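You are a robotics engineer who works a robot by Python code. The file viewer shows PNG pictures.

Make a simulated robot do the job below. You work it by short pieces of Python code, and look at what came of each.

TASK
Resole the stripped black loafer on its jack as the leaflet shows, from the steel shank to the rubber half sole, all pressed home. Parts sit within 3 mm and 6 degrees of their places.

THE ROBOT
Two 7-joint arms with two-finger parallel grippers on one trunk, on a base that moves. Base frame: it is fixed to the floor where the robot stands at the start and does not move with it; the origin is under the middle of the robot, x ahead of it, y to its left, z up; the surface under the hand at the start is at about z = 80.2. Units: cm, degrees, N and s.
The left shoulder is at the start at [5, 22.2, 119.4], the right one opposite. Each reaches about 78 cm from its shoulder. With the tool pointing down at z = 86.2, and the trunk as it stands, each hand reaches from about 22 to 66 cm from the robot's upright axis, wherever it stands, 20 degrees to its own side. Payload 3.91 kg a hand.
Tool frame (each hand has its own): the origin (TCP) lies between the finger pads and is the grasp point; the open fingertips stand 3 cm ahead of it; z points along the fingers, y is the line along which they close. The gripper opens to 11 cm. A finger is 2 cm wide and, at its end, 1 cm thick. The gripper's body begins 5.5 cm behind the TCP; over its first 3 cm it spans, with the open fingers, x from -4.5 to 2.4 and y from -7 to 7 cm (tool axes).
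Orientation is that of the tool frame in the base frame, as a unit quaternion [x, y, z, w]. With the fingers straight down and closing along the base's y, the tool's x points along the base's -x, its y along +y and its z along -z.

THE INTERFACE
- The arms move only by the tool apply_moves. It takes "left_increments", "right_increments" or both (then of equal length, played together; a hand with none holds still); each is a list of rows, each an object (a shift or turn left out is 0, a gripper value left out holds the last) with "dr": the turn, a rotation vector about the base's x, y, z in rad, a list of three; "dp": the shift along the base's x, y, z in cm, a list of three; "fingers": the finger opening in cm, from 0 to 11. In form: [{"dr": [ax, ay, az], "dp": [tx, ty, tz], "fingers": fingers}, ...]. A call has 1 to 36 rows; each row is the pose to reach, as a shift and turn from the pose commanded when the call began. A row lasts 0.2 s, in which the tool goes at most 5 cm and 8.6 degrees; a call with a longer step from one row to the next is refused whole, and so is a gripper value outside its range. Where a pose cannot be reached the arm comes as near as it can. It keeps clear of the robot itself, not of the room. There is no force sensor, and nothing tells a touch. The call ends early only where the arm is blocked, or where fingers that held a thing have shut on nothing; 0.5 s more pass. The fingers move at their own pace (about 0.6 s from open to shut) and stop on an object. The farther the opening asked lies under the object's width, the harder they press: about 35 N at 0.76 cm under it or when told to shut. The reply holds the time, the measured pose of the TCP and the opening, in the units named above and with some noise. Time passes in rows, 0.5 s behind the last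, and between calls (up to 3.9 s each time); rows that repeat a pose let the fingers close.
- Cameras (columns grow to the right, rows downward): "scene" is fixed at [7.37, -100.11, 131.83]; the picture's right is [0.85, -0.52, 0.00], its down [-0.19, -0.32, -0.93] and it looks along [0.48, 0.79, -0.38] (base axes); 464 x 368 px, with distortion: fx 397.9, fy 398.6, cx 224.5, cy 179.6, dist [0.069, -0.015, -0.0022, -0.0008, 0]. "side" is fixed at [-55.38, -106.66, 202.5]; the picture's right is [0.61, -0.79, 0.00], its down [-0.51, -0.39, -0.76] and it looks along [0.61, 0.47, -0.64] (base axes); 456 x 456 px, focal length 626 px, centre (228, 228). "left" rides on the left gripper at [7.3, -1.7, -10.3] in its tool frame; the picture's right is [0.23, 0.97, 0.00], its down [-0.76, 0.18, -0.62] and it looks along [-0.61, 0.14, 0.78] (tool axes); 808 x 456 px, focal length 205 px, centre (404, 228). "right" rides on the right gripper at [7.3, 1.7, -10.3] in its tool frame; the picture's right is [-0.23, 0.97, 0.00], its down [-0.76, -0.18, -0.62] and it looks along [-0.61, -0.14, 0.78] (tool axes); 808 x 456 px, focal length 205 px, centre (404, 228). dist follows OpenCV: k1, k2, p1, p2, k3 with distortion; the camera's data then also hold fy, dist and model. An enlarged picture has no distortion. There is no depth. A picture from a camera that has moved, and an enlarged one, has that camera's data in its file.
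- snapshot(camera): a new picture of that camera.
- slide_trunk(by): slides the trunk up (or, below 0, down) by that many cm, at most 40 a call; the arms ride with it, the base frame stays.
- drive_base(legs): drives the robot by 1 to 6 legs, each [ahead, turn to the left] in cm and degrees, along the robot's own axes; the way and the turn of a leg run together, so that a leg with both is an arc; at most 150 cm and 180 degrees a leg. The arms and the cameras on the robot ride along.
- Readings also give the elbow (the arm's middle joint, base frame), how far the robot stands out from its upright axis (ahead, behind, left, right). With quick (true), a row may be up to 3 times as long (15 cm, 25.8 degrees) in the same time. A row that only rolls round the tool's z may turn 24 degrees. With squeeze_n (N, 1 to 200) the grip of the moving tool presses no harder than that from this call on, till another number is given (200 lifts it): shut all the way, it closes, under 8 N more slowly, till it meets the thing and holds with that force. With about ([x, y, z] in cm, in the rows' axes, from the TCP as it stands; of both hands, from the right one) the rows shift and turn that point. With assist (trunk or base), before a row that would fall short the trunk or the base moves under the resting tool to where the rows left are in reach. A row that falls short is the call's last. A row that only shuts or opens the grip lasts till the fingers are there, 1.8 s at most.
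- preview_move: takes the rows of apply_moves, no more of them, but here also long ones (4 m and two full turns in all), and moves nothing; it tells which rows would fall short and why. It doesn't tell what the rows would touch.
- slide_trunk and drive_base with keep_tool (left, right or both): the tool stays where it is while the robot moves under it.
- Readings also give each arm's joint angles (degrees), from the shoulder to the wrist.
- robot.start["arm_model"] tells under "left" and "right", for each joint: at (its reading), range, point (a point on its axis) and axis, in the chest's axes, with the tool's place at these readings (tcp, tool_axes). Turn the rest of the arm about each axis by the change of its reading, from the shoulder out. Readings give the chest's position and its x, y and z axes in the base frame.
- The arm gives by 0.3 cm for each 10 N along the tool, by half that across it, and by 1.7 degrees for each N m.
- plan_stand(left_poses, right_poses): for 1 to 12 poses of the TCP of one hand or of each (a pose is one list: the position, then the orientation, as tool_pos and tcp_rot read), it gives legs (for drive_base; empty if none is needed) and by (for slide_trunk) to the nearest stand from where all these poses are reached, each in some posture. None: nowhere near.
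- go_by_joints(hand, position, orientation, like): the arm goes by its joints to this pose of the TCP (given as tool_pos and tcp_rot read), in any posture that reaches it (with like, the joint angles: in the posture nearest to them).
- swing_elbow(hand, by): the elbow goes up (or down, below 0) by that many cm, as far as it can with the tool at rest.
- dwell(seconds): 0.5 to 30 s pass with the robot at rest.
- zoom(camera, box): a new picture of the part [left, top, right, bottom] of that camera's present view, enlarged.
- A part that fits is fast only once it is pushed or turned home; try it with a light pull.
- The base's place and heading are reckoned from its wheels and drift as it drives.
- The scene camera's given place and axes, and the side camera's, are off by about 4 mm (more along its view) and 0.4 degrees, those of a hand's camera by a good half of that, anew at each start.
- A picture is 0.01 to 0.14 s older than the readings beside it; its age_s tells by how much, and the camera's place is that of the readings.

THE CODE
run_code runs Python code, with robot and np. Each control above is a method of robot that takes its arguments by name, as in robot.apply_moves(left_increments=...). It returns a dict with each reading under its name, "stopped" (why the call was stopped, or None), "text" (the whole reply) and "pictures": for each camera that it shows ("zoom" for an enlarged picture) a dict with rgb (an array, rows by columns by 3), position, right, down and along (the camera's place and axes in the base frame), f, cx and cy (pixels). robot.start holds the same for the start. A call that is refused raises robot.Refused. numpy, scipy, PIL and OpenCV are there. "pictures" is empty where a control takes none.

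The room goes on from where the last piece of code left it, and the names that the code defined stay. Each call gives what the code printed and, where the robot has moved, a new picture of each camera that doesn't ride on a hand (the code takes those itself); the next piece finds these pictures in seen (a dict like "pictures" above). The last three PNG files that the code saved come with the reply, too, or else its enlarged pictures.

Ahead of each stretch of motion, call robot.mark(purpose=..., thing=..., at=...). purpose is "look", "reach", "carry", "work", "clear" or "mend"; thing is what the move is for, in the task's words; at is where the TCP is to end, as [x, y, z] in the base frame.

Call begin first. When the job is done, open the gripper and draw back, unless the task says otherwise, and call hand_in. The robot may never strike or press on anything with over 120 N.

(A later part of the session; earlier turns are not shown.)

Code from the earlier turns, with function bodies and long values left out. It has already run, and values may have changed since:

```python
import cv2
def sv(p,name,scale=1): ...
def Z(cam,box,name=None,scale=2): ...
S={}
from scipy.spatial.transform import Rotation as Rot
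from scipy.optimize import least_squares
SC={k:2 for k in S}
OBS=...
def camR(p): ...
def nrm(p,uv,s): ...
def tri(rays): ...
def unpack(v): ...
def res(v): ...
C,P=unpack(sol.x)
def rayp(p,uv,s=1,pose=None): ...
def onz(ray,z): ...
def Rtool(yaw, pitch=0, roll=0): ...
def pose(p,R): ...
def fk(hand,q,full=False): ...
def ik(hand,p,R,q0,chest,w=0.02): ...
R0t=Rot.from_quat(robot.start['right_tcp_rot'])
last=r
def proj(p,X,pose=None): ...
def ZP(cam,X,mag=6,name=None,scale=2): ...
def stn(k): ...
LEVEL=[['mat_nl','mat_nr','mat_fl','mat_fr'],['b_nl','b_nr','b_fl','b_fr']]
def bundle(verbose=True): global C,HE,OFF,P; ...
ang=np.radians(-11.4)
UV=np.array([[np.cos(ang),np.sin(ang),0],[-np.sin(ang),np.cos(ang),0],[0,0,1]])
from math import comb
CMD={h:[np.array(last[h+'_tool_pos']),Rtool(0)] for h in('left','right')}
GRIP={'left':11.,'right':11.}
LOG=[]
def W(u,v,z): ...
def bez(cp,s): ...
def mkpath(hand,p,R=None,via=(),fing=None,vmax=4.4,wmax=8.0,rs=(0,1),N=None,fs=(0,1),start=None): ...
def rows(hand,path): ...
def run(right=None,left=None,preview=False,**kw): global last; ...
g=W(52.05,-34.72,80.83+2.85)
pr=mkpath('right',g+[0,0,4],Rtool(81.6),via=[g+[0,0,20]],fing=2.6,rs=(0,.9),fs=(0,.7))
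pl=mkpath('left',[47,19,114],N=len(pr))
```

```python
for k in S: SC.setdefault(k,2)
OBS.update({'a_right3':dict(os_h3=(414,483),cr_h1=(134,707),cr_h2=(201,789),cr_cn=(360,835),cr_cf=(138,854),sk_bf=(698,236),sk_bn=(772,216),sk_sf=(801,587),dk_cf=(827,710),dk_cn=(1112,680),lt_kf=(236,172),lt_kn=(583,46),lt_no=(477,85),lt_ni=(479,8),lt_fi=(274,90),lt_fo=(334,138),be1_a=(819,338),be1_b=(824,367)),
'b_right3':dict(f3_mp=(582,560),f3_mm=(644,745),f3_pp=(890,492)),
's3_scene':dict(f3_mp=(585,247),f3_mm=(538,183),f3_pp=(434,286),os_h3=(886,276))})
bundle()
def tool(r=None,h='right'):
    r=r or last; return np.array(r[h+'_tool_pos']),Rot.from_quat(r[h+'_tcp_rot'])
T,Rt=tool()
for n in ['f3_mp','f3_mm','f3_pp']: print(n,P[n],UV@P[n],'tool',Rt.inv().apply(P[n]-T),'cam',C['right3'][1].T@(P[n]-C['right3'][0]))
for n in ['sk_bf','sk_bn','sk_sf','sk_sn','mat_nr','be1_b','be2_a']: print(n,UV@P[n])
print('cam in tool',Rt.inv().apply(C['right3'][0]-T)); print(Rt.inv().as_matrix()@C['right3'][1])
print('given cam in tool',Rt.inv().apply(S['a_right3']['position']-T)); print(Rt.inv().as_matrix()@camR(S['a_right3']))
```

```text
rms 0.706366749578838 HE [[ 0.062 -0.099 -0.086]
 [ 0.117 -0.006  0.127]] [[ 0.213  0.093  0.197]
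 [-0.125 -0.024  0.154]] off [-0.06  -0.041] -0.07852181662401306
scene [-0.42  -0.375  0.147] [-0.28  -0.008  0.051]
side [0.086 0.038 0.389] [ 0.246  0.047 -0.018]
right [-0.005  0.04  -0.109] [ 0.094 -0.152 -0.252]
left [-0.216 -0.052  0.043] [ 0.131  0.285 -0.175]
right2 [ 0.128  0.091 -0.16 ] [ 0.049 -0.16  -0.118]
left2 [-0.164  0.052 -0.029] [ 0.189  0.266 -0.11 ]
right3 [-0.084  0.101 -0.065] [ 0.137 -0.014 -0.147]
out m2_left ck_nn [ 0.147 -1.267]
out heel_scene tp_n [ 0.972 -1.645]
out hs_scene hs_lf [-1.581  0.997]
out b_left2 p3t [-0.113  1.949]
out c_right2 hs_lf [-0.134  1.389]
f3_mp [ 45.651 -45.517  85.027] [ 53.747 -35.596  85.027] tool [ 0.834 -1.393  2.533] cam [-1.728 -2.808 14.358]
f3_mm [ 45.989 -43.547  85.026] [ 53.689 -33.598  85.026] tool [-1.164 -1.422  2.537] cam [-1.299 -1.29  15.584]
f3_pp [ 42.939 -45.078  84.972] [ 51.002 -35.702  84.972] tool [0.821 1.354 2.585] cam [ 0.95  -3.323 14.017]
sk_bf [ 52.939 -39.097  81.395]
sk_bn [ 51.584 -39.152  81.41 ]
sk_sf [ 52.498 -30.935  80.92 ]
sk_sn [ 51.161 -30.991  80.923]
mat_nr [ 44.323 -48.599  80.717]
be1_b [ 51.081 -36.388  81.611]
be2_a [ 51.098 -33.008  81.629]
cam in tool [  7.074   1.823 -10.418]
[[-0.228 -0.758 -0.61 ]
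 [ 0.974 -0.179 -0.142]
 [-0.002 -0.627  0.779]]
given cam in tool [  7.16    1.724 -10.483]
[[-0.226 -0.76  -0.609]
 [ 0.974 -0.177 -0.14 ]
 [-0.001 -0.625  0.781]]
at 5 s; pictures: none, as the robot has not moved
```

```python
# tip frame in the right camera
Rtc=Rt.inv().as_matrix()@C['right3'][1]
Rs=[R0t.inv().as_matrix()@Rot.from_euler('z',-OFF[2]).as_matrix()@C['right'][1],Rot.from_quat([0.001,1,0,0]).inv().as_matrix()@C['right2'][1],Rtc]
Rtc=Rot.from_matrix(Rs).mean().as_matrix()
fo=[('f1_right',(773,418),(1,-1,10.98)),('f1_right',(910,664),(-1,-1,10.98)),('f2_right',(604,312),(1,1,10.98)),('f2_right',(606,620),(-1,1,10.98)),('b_right3',(582,560),(1,-1,2.6)),('b_right3',(644,745),(-1,-1,2.6)),('b_right3',(890,492),(1,1,2.6))]
def rf(v):
    Rm=Rot.from_rotvec(v[3:6]).as_matrix()@Rtc; r=[]
    for k,uv,(sx,sy,w) in fo:
        q=Rm.T@(np.array([sx*v[7],sy*(w/2+v[6]),0])-v[:3]); r+=list((q[:2]/q[2]-nrm(S[k],(uv[0]+.5,uv[1]+.5),2))*S[k]['f'])
    return np.r_[r,v[3:6]/np.radians(.1)]
s=least_squares(rf,[7.2,1.8,-13,0,0,0,.07,1]); print(s.x[:3],np.degrees(s.x[3:6]),s.x[6:],s.fun)
CF=(s.x[:3].copy(),Rot.from_rotvec(s.x[3:6]).as_matrix()@Rtc)   # camera pose in the tip frame
def tipframe(cam):
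    Rf=cam[1]@CF[1].T; return cam[0]-Rf@CF[0],Rot.from_matrix(Rf)
def ypr(R):
    e=(R*Rot.from_quat([0,1,0,0]).inv()).as_euler('ZYX',degrees=True); return np.array([e[0],-e[1],e[2]])
tp,tR=tipframe(C['right3']); print(UV@tp,ypr(tR))
```

```text
[  7.207   1.854 -13.023] [ 0.006  0.004 -0.003] [0.082 0.976] [ 0.062 -0.283  0.211  1.269  0.429 -0.119 -0.351  0.36  -0.286  0.047 -0.292 -2.436  0.013  0.565  0.058  0.038 -0.035]
[ 52.345 -34.655  84.973] [81.122  0.224 -0.107]
at 5 s; pictures: none, as the robot has not moved
```

```python
TIP=np.array([0,0,2.7])
def cmd_for(cur,want):
    # cur, want: (tip position, rotation) as seen; gives the TCP command
    dR=want[1]*cur[1].inv()
    return CMD['right'][0]+(want[0]-want[1].apply(TIP))-(cur[0]-cur[1].apply(TIP)), dR*CMD['right'][1]
p,R=cmd_for((tp,tR),(W(52.03,-34.7,80.70),Rtool(81.65)))
r=run(mkpath('right',p,R,via=[p+[0,0,2.5]],vmax=2.2))
S['a_right4']=ZP('right',[44,-44,81],2,'a.png');S['b_right4']=ZP('right',[44,-44.5,81],6,'b.png');S['s4_scene']=ZP('scene',[44,-44.5,82],6,'c.png',3)
```

```text
right n 3 t 5.7 pos [43.93, -44.24, 83.61] err [0.08  0.055 0.203] rot [-0.031 -0.042 -0.479] w 2.61 q [8.9, 84.6, -38.3, 105.9, 75.4, -63.8, -60.2] el [19.5, -51.92, 115.81] chest 119.38
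at 6 s; pictures: scene, side, a.png, b.png, c.png
```

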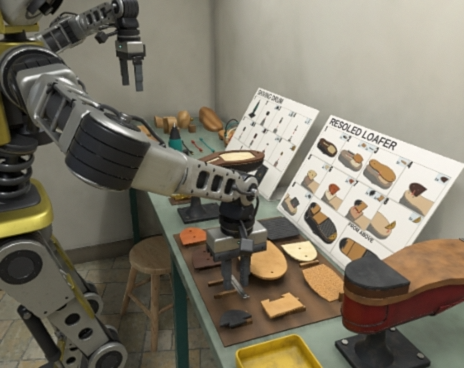

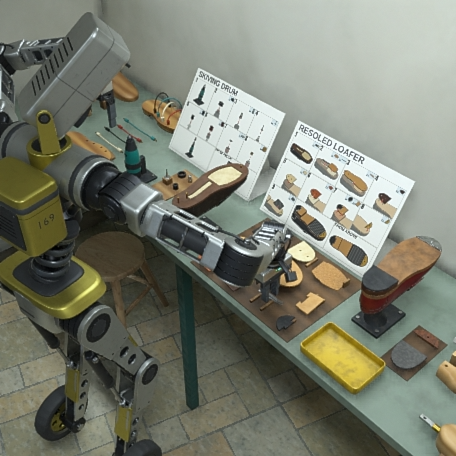

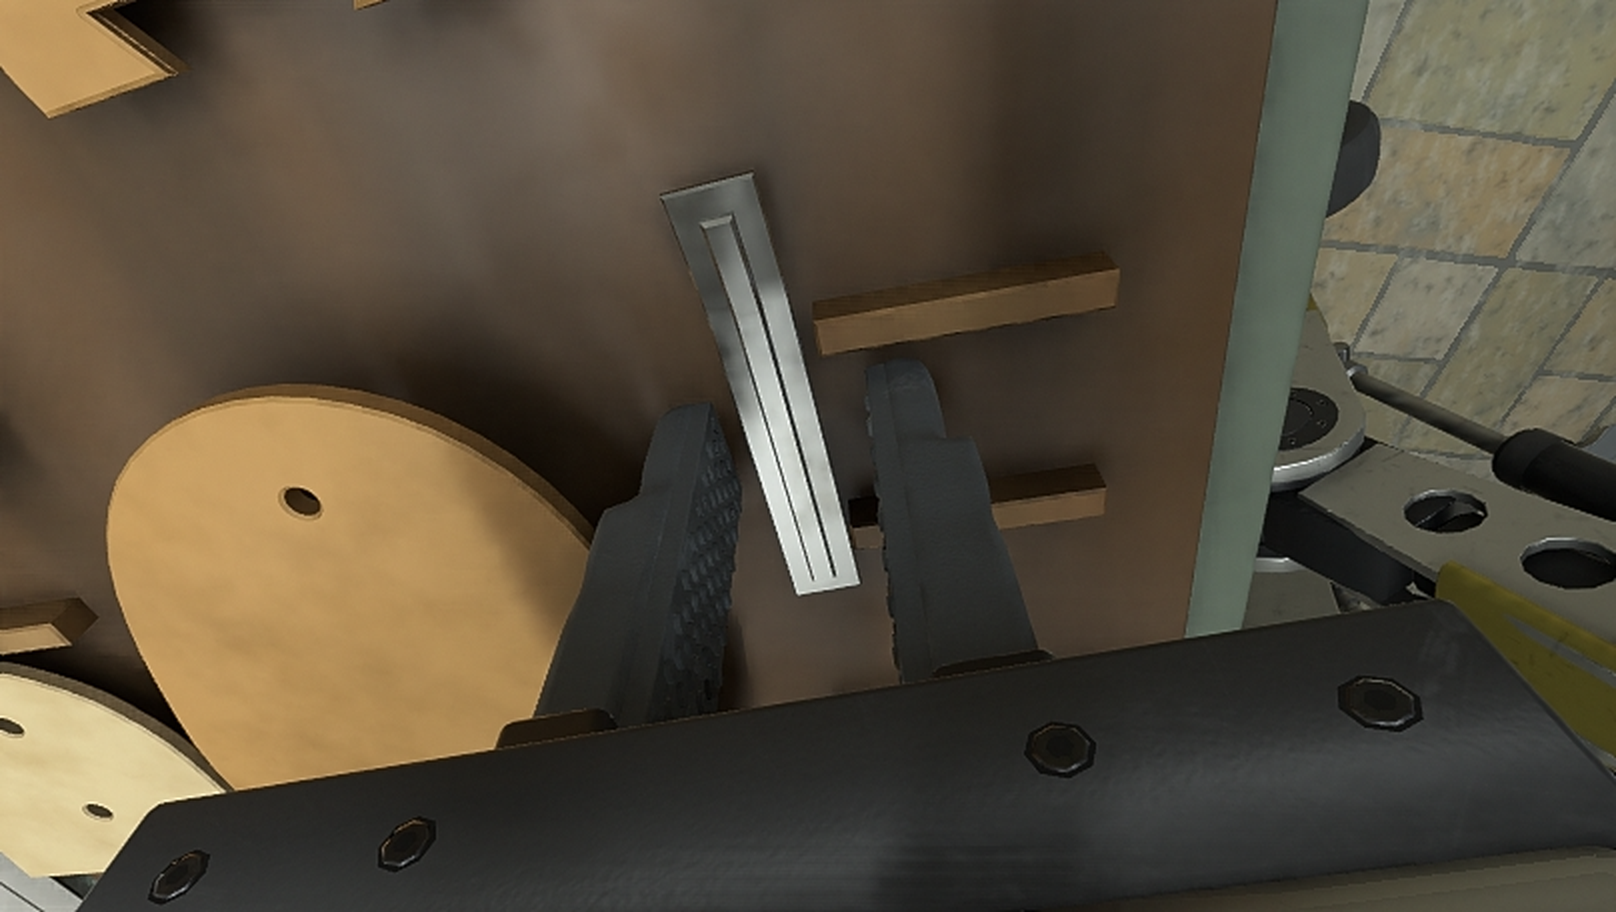

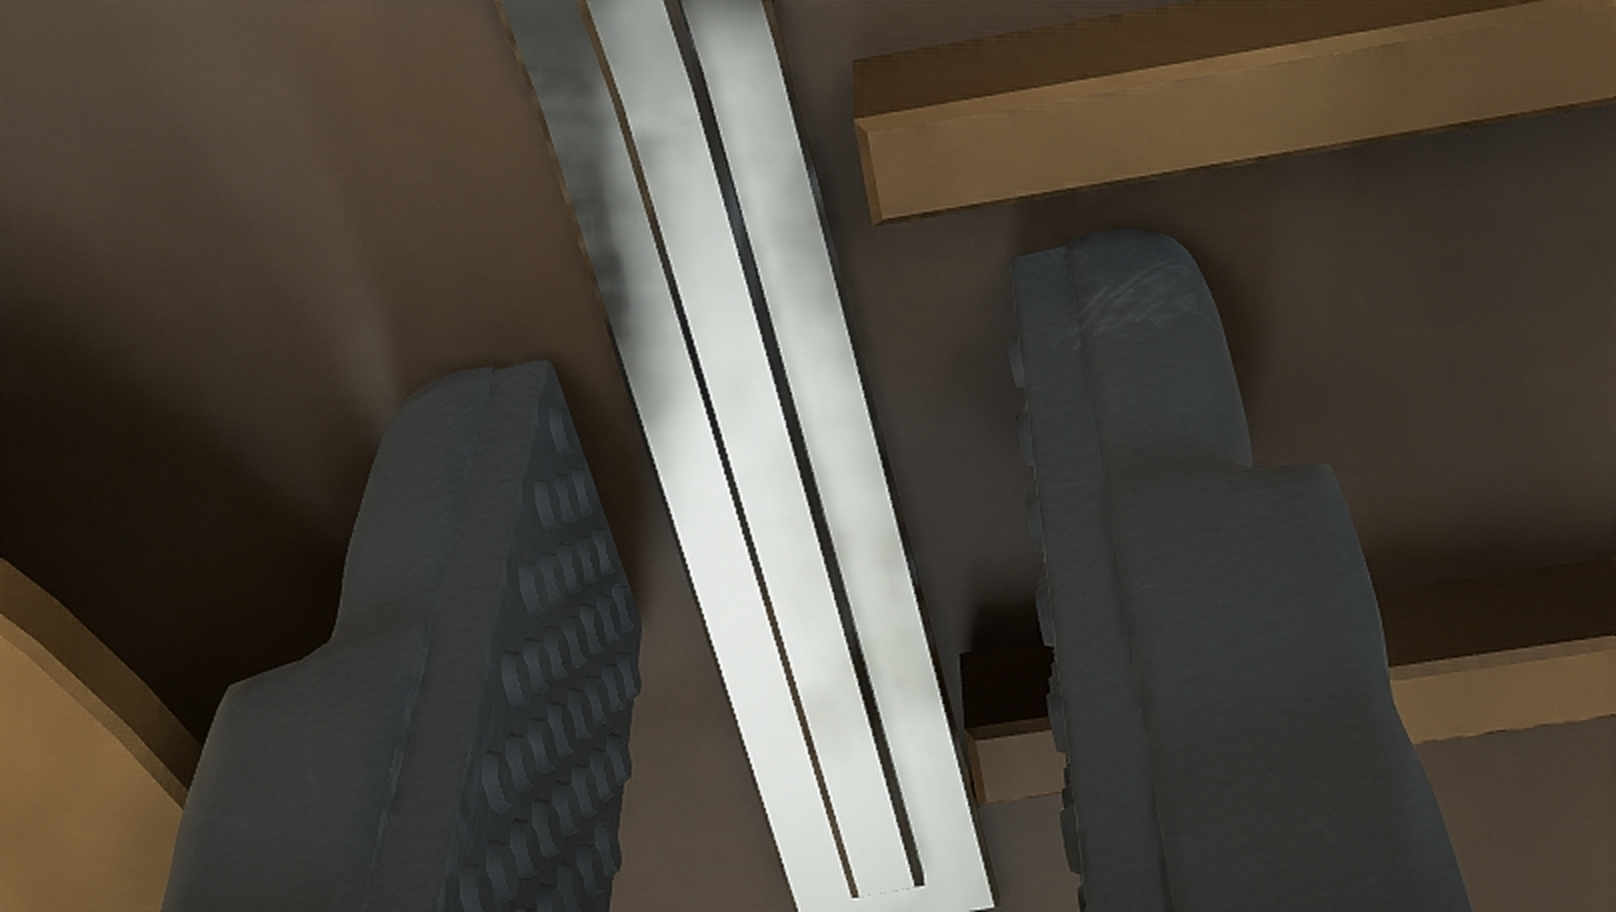

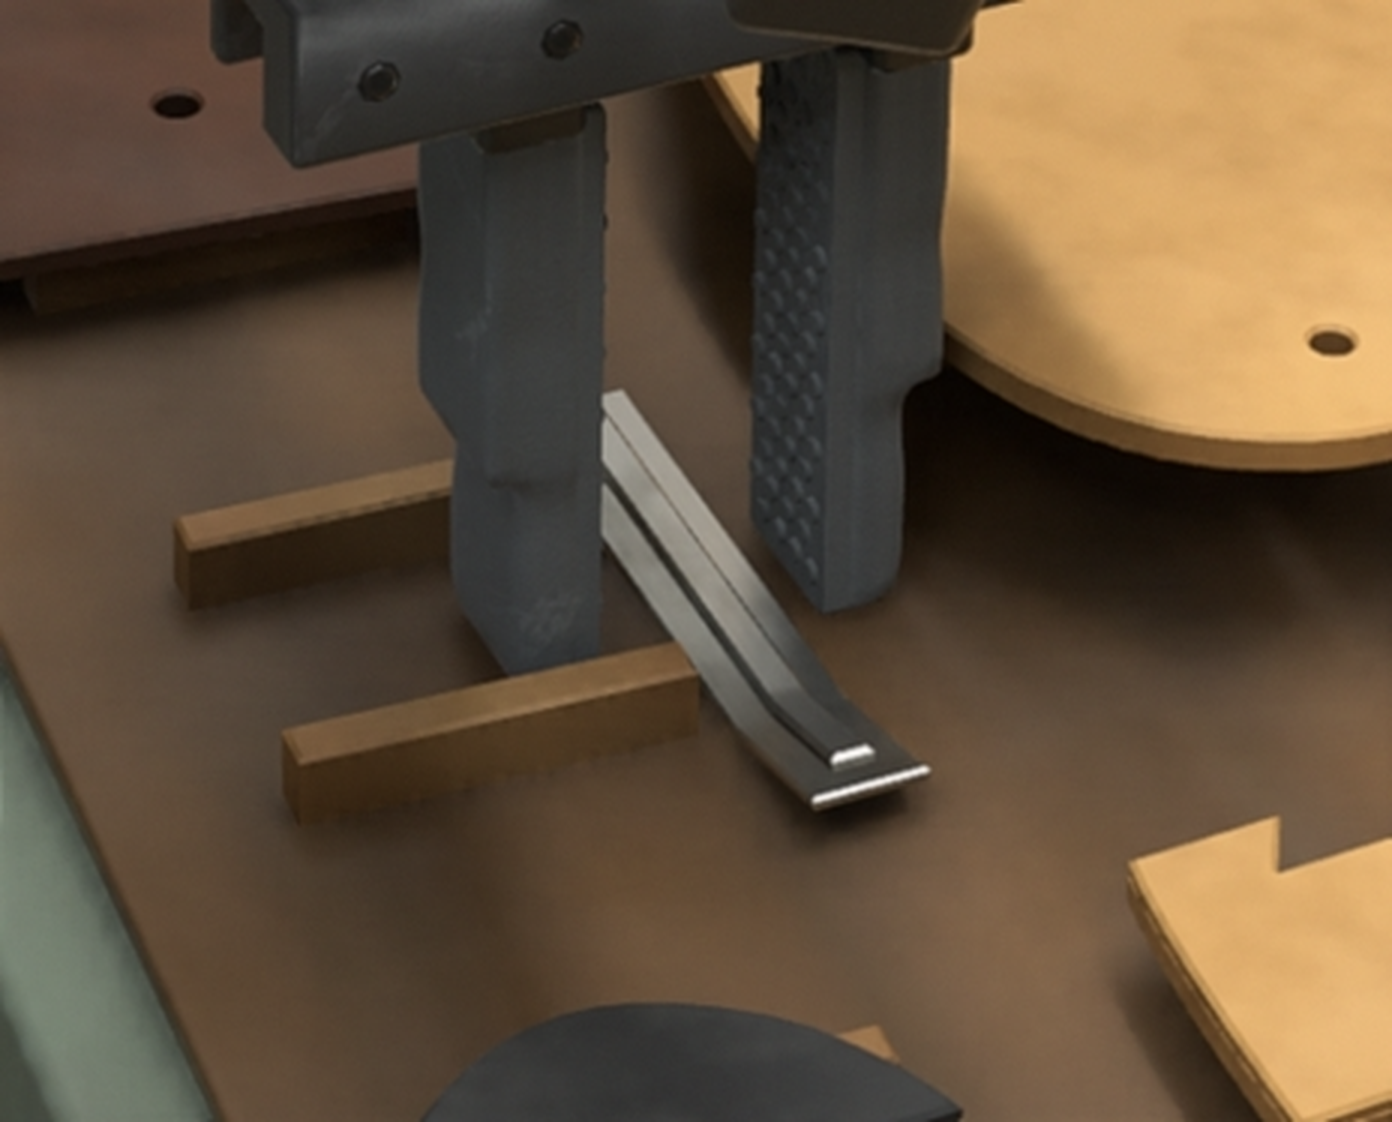

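```python
for k in S: SC.setdefault(k,2)
SC['s4_scene']=3
def locate(obs,prior=True,pts=None,verbose=True):
    # obs: {picture key:{name:uv}} of one station -> camera pose
    pts=pts or P
    k0=list(obs)[0]; o0=np.array(S[k0]['position']);R0=camR(S[k0]); h=HE[0 if 'left' in k0 else 1]
    o0=o0+R0@h[:3]; R0=Rot.from_rotvec(R0@h[3:]).as_matrix()@R0
    L=[(pts[n],nrm(S[k],(uv[0]+.5,uv[1]+.5),SC.get(k,2)),S[k]['f'],n) for k,d in obs.items() for n,uv in d.items()]
    def f(v):
        Rm=Rot.from_rotvec(v[3:]).as_matrix()@R0;r=[]
        for X,x,ff,n in L:
            q=Rm.T@(X-o0-v[:3]); r+=list((q[:2]/q[2]-x)*ff/np.hypot(.45,.012*ff/np.linalg.norm(q)))
        return np.r_[r,v[:3]/.15,v[3:]/np.radians(.12)]
    s=least_squares(f,np.zeros(6),loss='soft_l1')
    if verbose: print('loc d',s.x[:3],np.degrees(s.x[3:]),'res',{l[3]:round(float(np.hypot(*s.fun[2*i:2*i+2])),1) for i,l in enumerate(L)})
    return o0+s.x[:3],Rot.from_rotvec(s.x[3:]).as_matrix()@R0
o4={'a_right4':dict(os_h3=(300,503),cr_h2=(97,811),sk_bf=(660,197),sk_bn=(753,173),sk_sf=(798,595),sk_sn=(859,584),lt_kf=(49,117),lt_fo=(178,72),be1_a=(814,320),be1_b=(821,355))}
c4=locate(o4); tp,tR=tipframe(c4); print(UV@tp,ypr(tR))
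print(UV@tri([rayp(S['b_right4'],(548,358),2,c4),rayp(S['s4_scene'],(822,614),3,C['scene'])]))
print(S['a_right4']['age_s'])
```

```text
loc d [-0.021  0.118  0.095] [-0.165 -0.003  0.1  ] res {'os_h3': 2.4, 'cr_h2': 0.7, 'sk_bf': 1.6, 'sk_bn': 1.6, 'sk_sf': 1.2, 'sk_sn': 1.2, 'lt_kf': 1.8, 'lt_fo': 5.0, 'be1_a': 2.2, 'be1_b': 0.5}
[ 51.74  -34.654  80.847] [81.704 -0.38   0.136]
[ 53.166 -35.557  80.863]
0.038
at 6 s; pictures: none, as the robot has not moved
```

```python
p=CMD['right'][0]+W(0.25,0,-0.15)
r=run(mkpath('right',p,fing=1.9,N=2),squeeze_n=7)
S['a_right5']=ZP('right',[44,-44,81],2,'a.png');S['s5_scene']=ZP('scene',[44,-44.5,82],6,'c.png',3)
```

```text
right n 2 t 6.3 pos [44.06, -44.33, 83.39] err [-0.035  0.015  0.133] rot [-0.106  0.046  0.006] w 1.94 q [9.1, 84.1, -38.2, 105.5, 75.2, -64.3, -60.8] el [19.6, -51.63, 115.47] chest 119.37
at 6 s; pictures: scene, side, a.png, c.png
```

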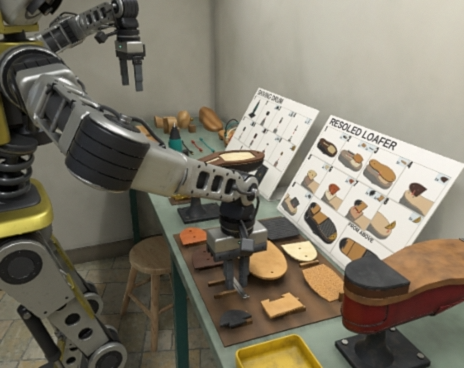

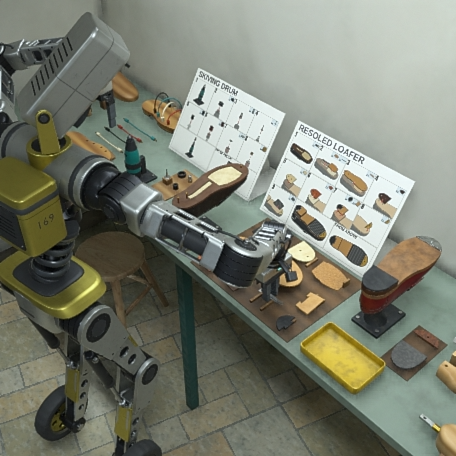

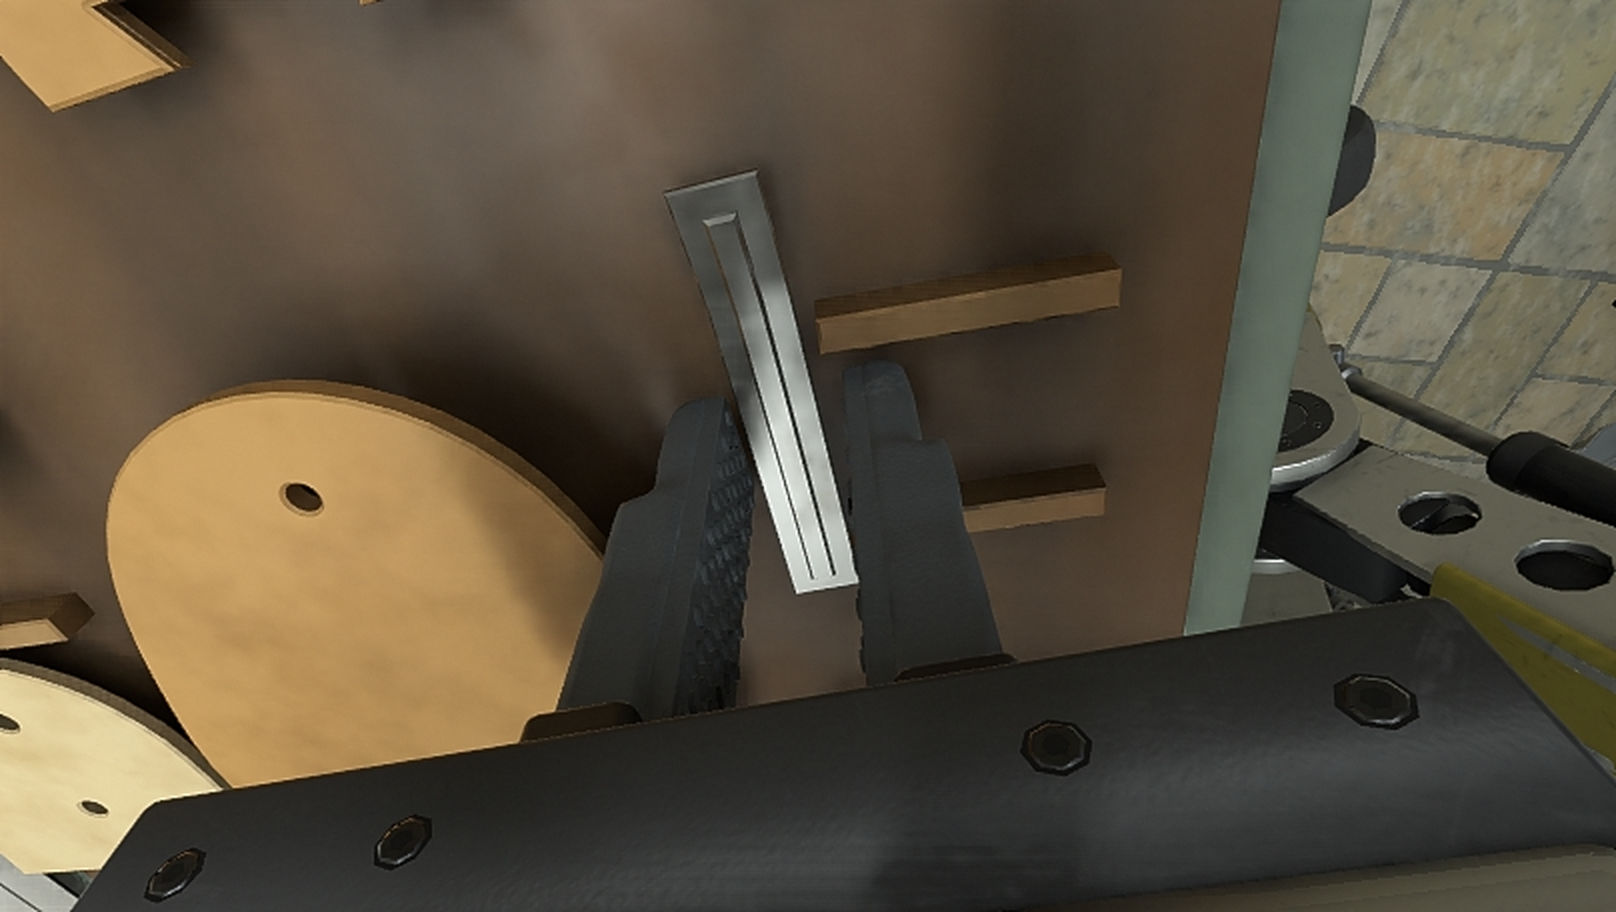

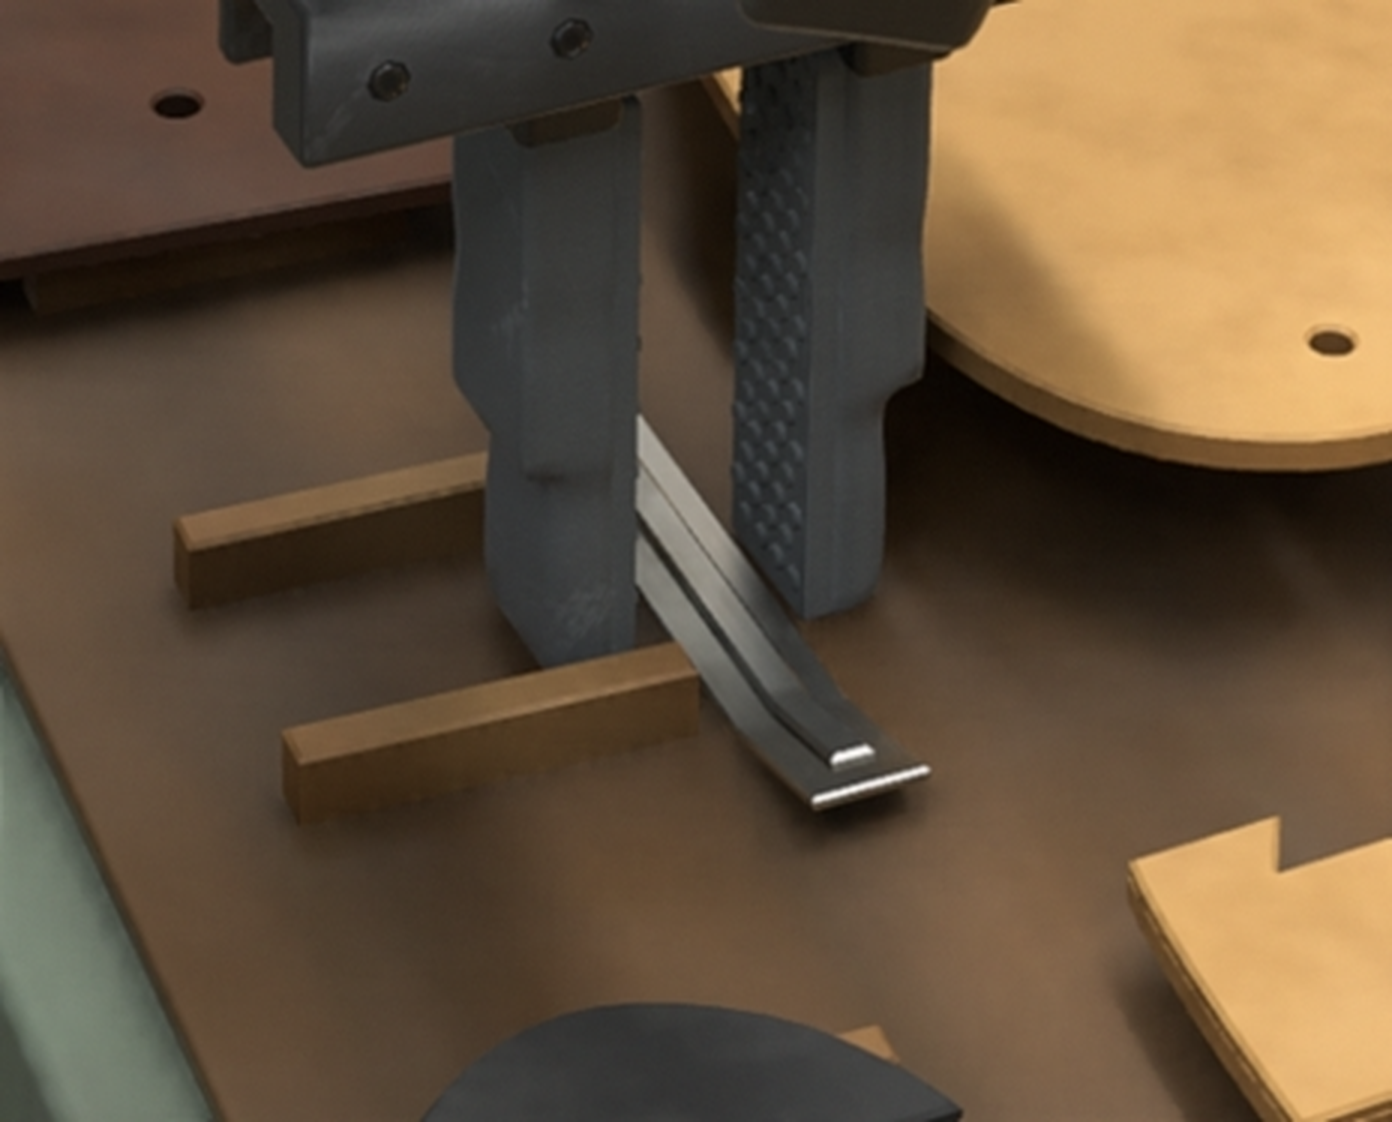

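```python
S['s5b_scene']=ZP('scene',[44,-44.5,82],6)
def shift(a,b,box):
    l,t,r_,b_=box
    A=cv2.cvtColor(a['rgb'],cv2.COLOR_RGB2GRAY).astype(np.float32);B=cv2.cvtColor(b['rgb'],cv2.COLOR_RGB2GRAY).astype(np.float32)
    M=np.array([[1,0,l],[0,1,t]],np.float32)
    m=cv2.matchTemplate(B,A[t:b_,l:r_],cv2.TM_CCOEFF_NORMED);_,_,_,loc=cv2.minMaxLoc(m);M[:,2]=loc
    _,M=cv2.findTransformECC(A[t:b_,l:r_],B,M,cv2.MOTION_TRANSLATION,(3,100,1e-5),None,3)
    return M[:,2]-[l,t]
print(shift(S['s4_scene'],S['s5_scene'],(110,5,200,36)),shift(S['s4_scene'],S['s5b_scene'],(110,5,200,36)))
S['b_right5']=ZP('right',[44,-44,81],4,'a.png'); print(S['b_right5']['position'],S['a_right5']['position'])
```

```text
[ 3.234 -0.196] [ 3.248 -0.19 ]
[ 41.24 -51.24  93.84] [ 41.24 -51.24  93.84]
at 6 s; pictures: a.png
```

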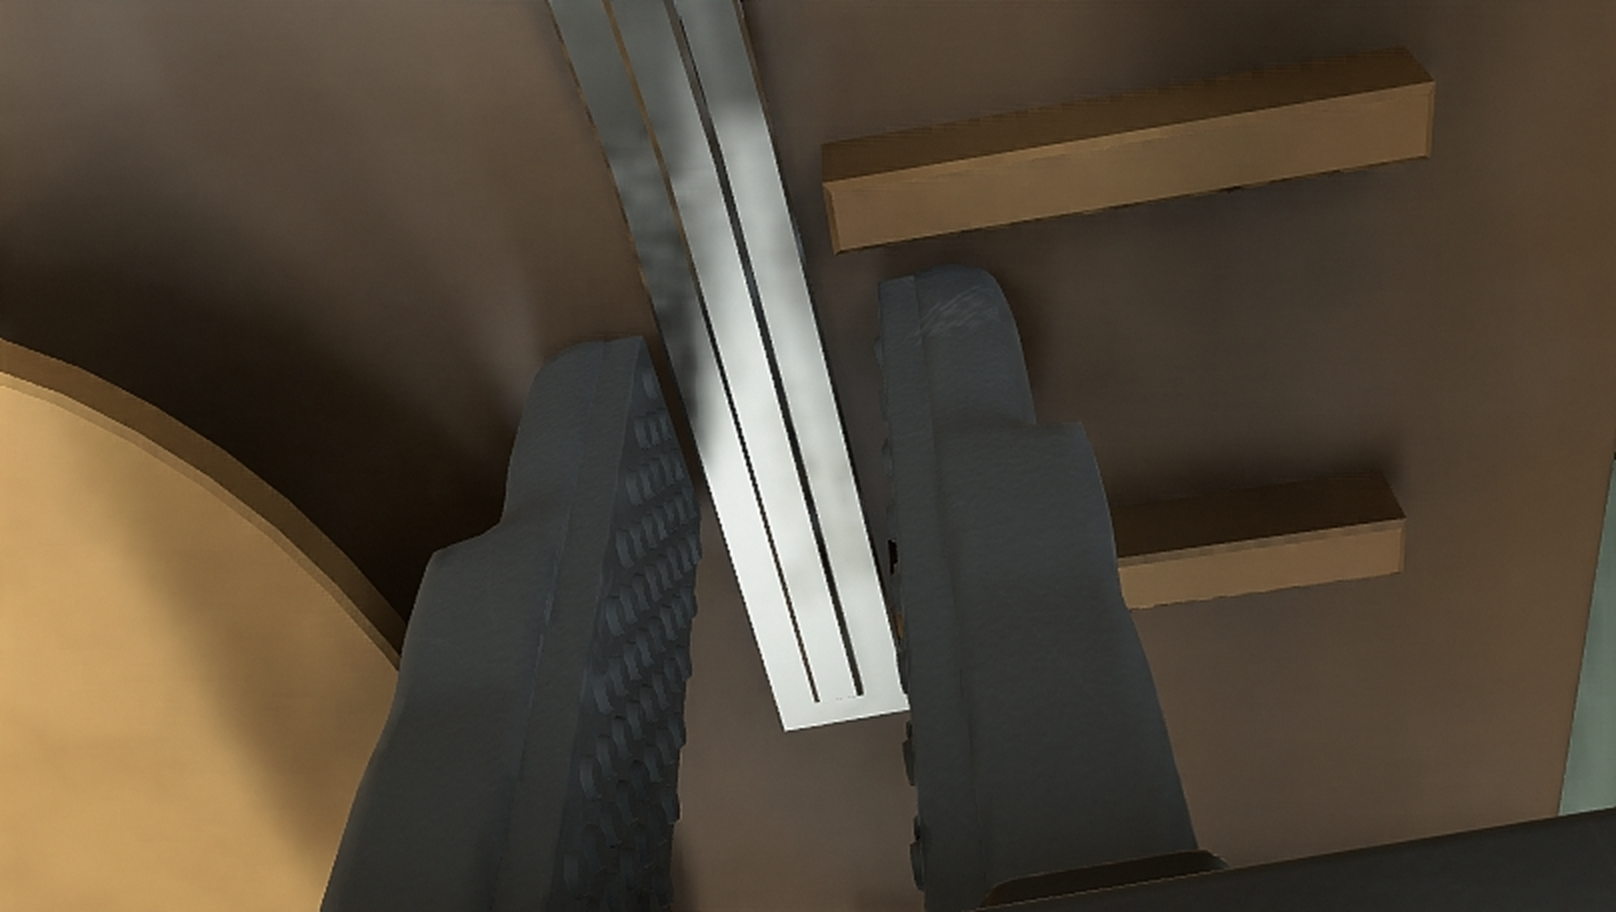

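```python
p=CMD['right'][0]+W(0.03,0,0.10)
r=run([(p,CMD['right'][1],1.9),(p,CMD['right'][1],0.0)],squeeze_n=12)
S['b_right6']=ZP('right',[44,-44.5,81],2.5,'a.png');S['s6_scene']=ZP('scene',[44,-44.5,82],6,'c.png',2)
print(shift(S['s4_scene'],S['s6_scene'],(110,5,200,36)))
```

```text
right n 2 t 7.1 pos [44.25, -44.33, 83.36] err [0.126 0.02  0.003] rot [-0.181  0.132  0.006] w 1.33 q [9.4, 83.7, -38.1, 105.2, 75.2, -64.9, -61.0] el [19.61, -51.51, 115.07] chest 119.46
[ 9.364 -2.412]
at 7 s; pictures: scene, side, a.png, c.png
```

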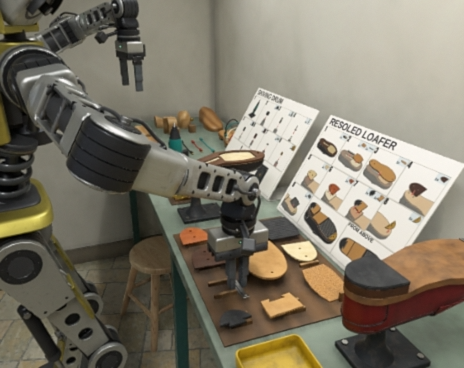

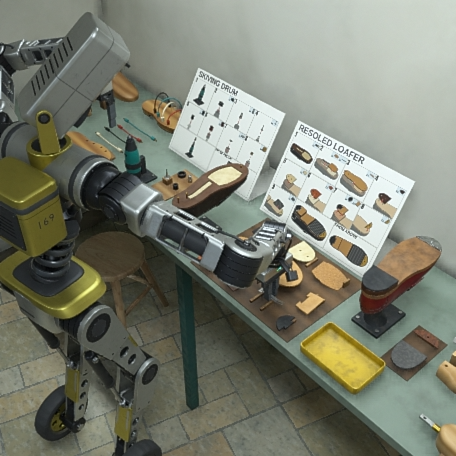

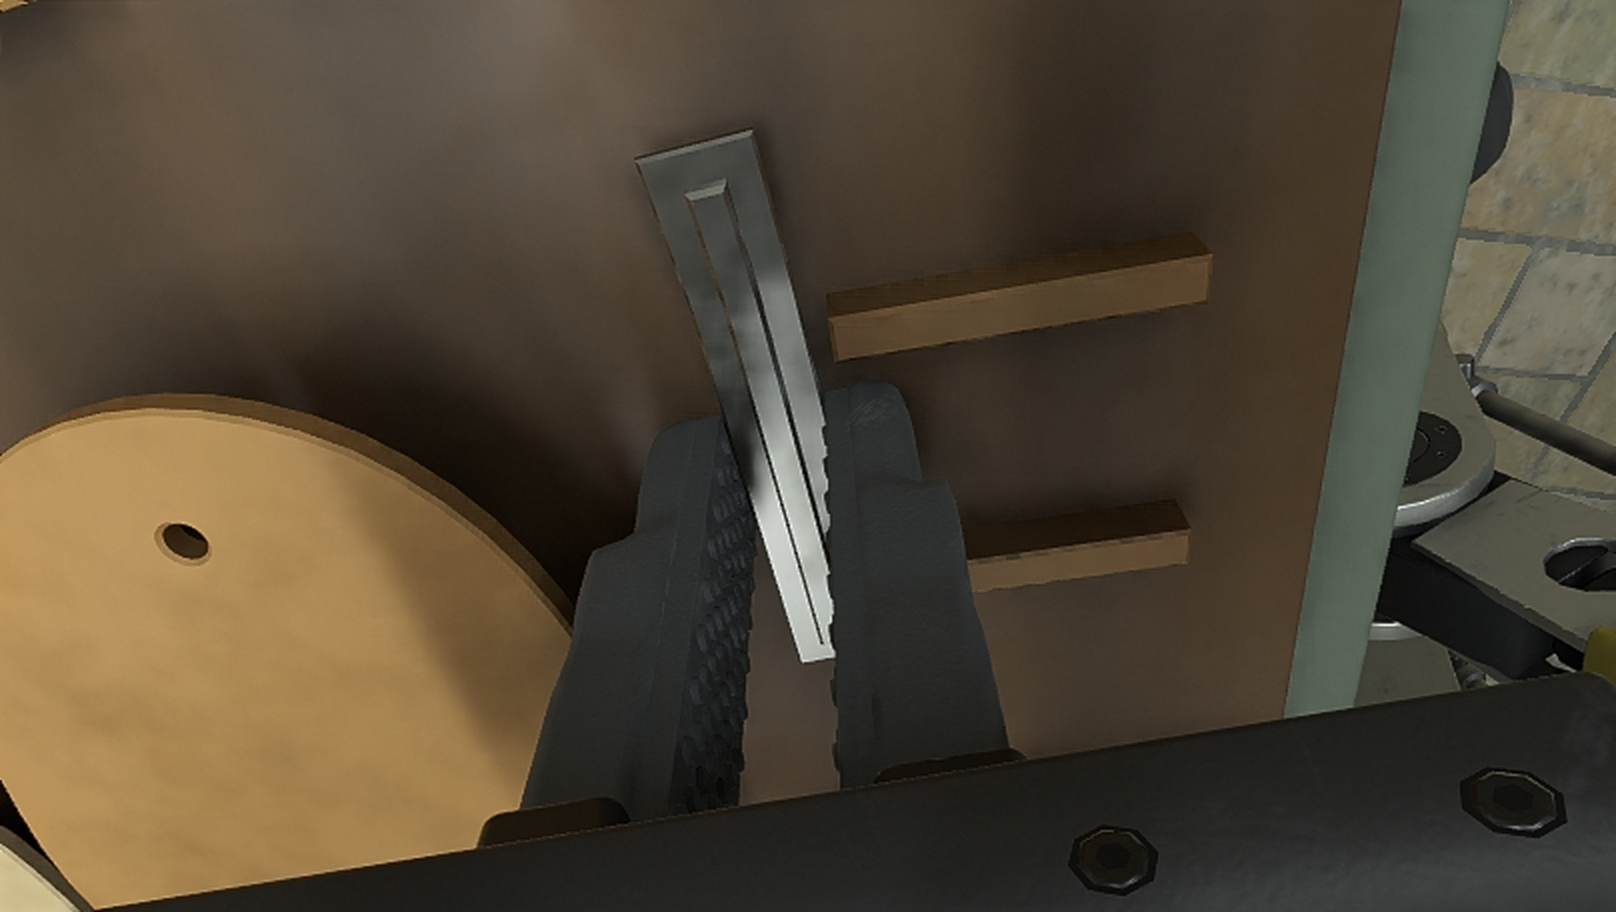

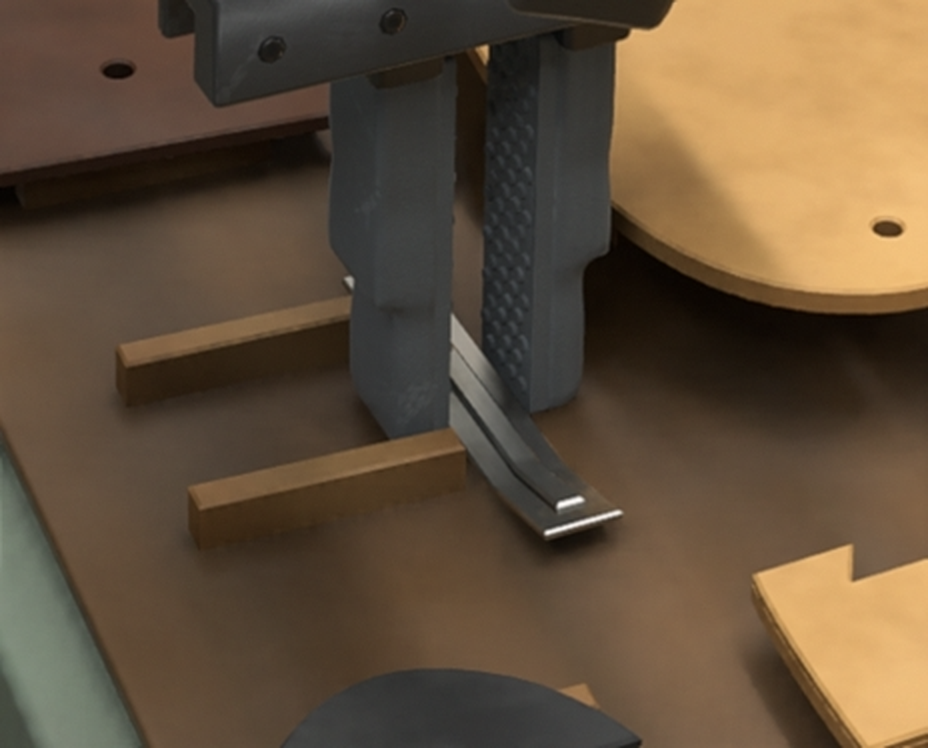

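```python
for n in ['sr_hl','sr_hr','sr_tl','sr_tr','p2t','p2b']: print(n,UV@P[n])
Rp=Rtool(-11.4,14)
zs=(P['sr_tl'][2]+P['sr_tr'][2])/2-3.73*.25
tgt=W(56.15,-1.06,zs)-Rp.apply(TIP)
hov=tgt+[0,0,2.5]
p0=CMD['right'][0]
pa=mkpath('right',hov,Rp,via=[p0+[0,0,16],p0+[0,0,26],hov+[-1,-4,7]],rs=(.12,.95))
print(np.array([UV@(p+R.apply(TIP)) for p,R,f in pa]))
robot.mark(purpose='carry',thing='steel shank',at=[float(x) for x in tgt])
r=run(pa)
S['a_right7']=ZP('right',W(53,-1,96),2,'a.png');S['a_left7']=ZP('left',W(55,-1,97),4,'b.png');S['s7_scene']=ZP('scene',W(55,-1,97),6,'c.png',2)
```

```text
sr_hl [51.565 -0.199 95.218]
sr_hr [51.578 -1.783 95.225]
sr_tl [59.876 -0.21  96.788]
sr_tr [59.868 -1.805 96.794]
p2t [50.851 -1.14  97.297]
p2b [50.851 -1.117 95.327]
[[ 52.016 -34.763  82.105]
 [ 52.02  -34.725  85.   ]
 [ 52.066 -34.426  89.114]
 [ 52.187 -33.721  92.534]
 [ 52.368 -32.518  95.505]
 [ 52.615 -30.75   98.005]
 [ 52.929 -28.394 100.021]
 [ 53.306 -25.479 101.542]
 [ 53.735 -22.077 102.568]
 [ 54.2   -18.309 103.102]
 [ 54.68  -14.343 103.153]
 [ 55.148 -10.394 102.738]
 [ 55.574  -6.724 101.88 ]
 [ 55.919  -3.642 100.606]
 [ 56.088  -1.989  99.459]
 [ 56.15   -1.06   98.358]]
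right n 16 t 10.8 pos [54.33, -11.95, 101.0] err [0.138 0.058 0.022] rot [ 0.034  0.018 -0.167] w 1.32 q [76.9, 36.2, -75.3, 116.2, 69.2, -100.1, 86.9] el [41.99, -38.3, 114.46] chest 119.48
at 11 s; pictures: scene, side, a.png, b.png, c.png
```

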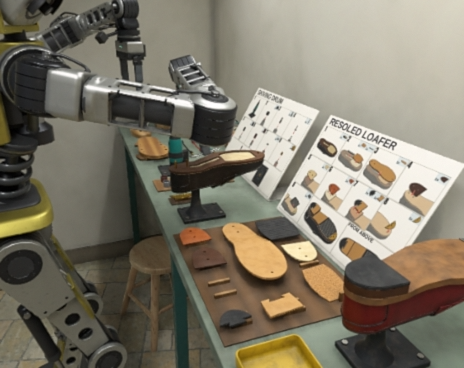

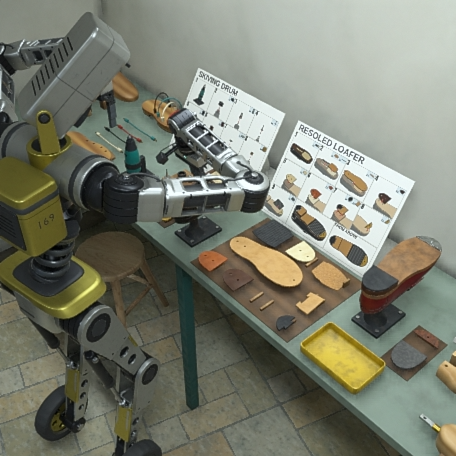

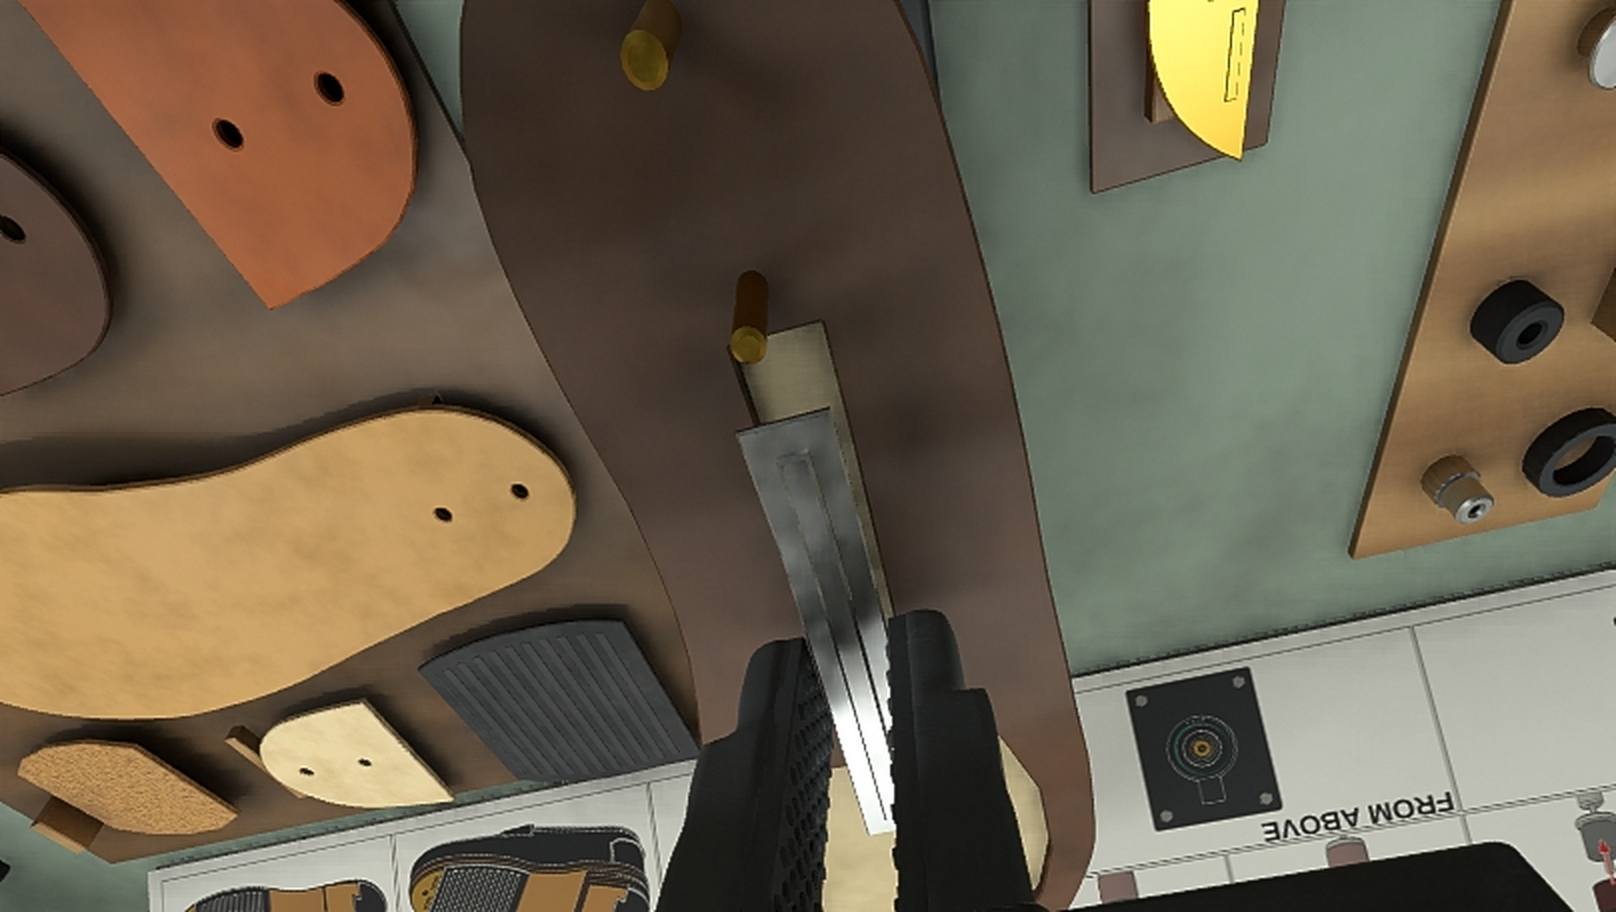

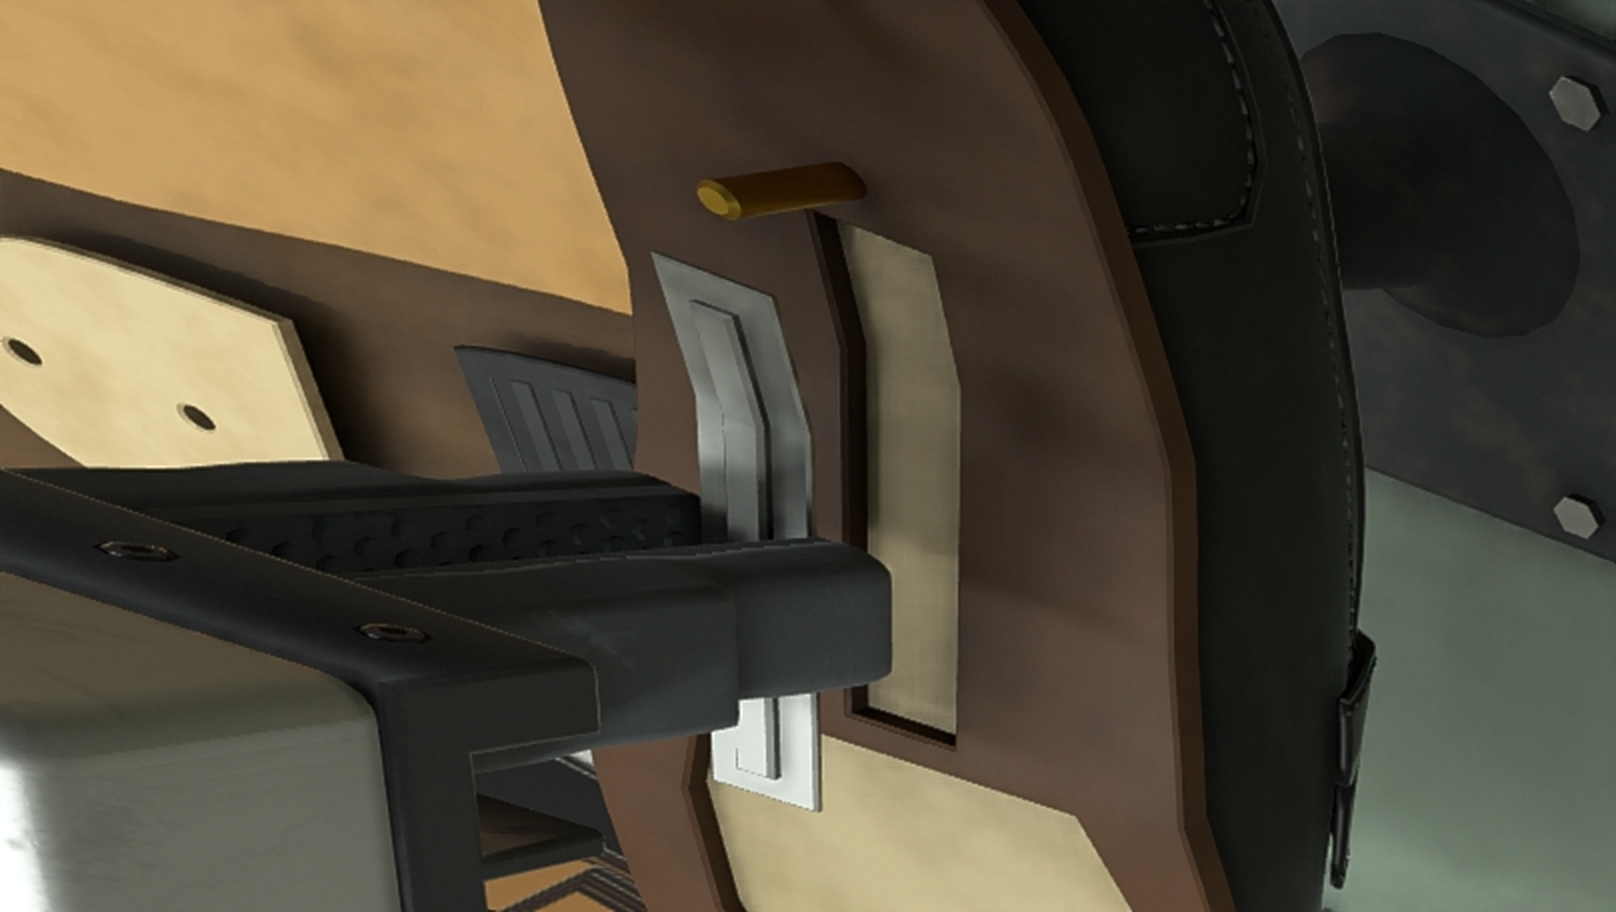

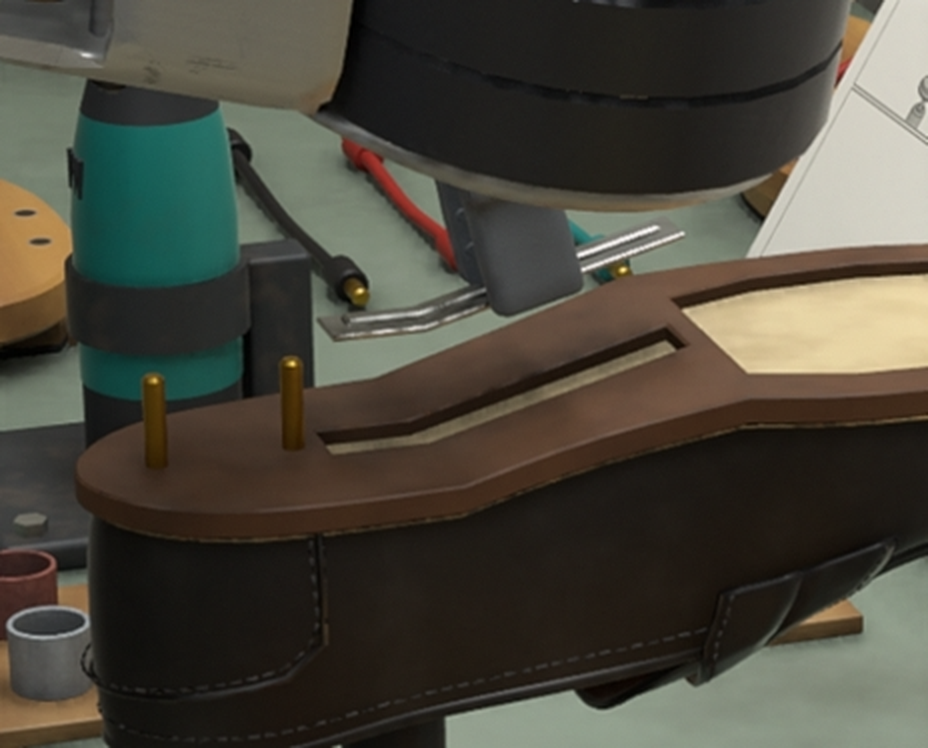

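```python
S['b_left7']=ZP('left',W(50,-1,92),3,'a.png');S['c_left7']=ZP('left',W(64,-1,97),4,'b.png');S['b_right7']=ZP('right',W(50,-1,96.5),3.5,'c.png')
```

```text
at 11 s; pictures: a.png, b.png, c.png
```

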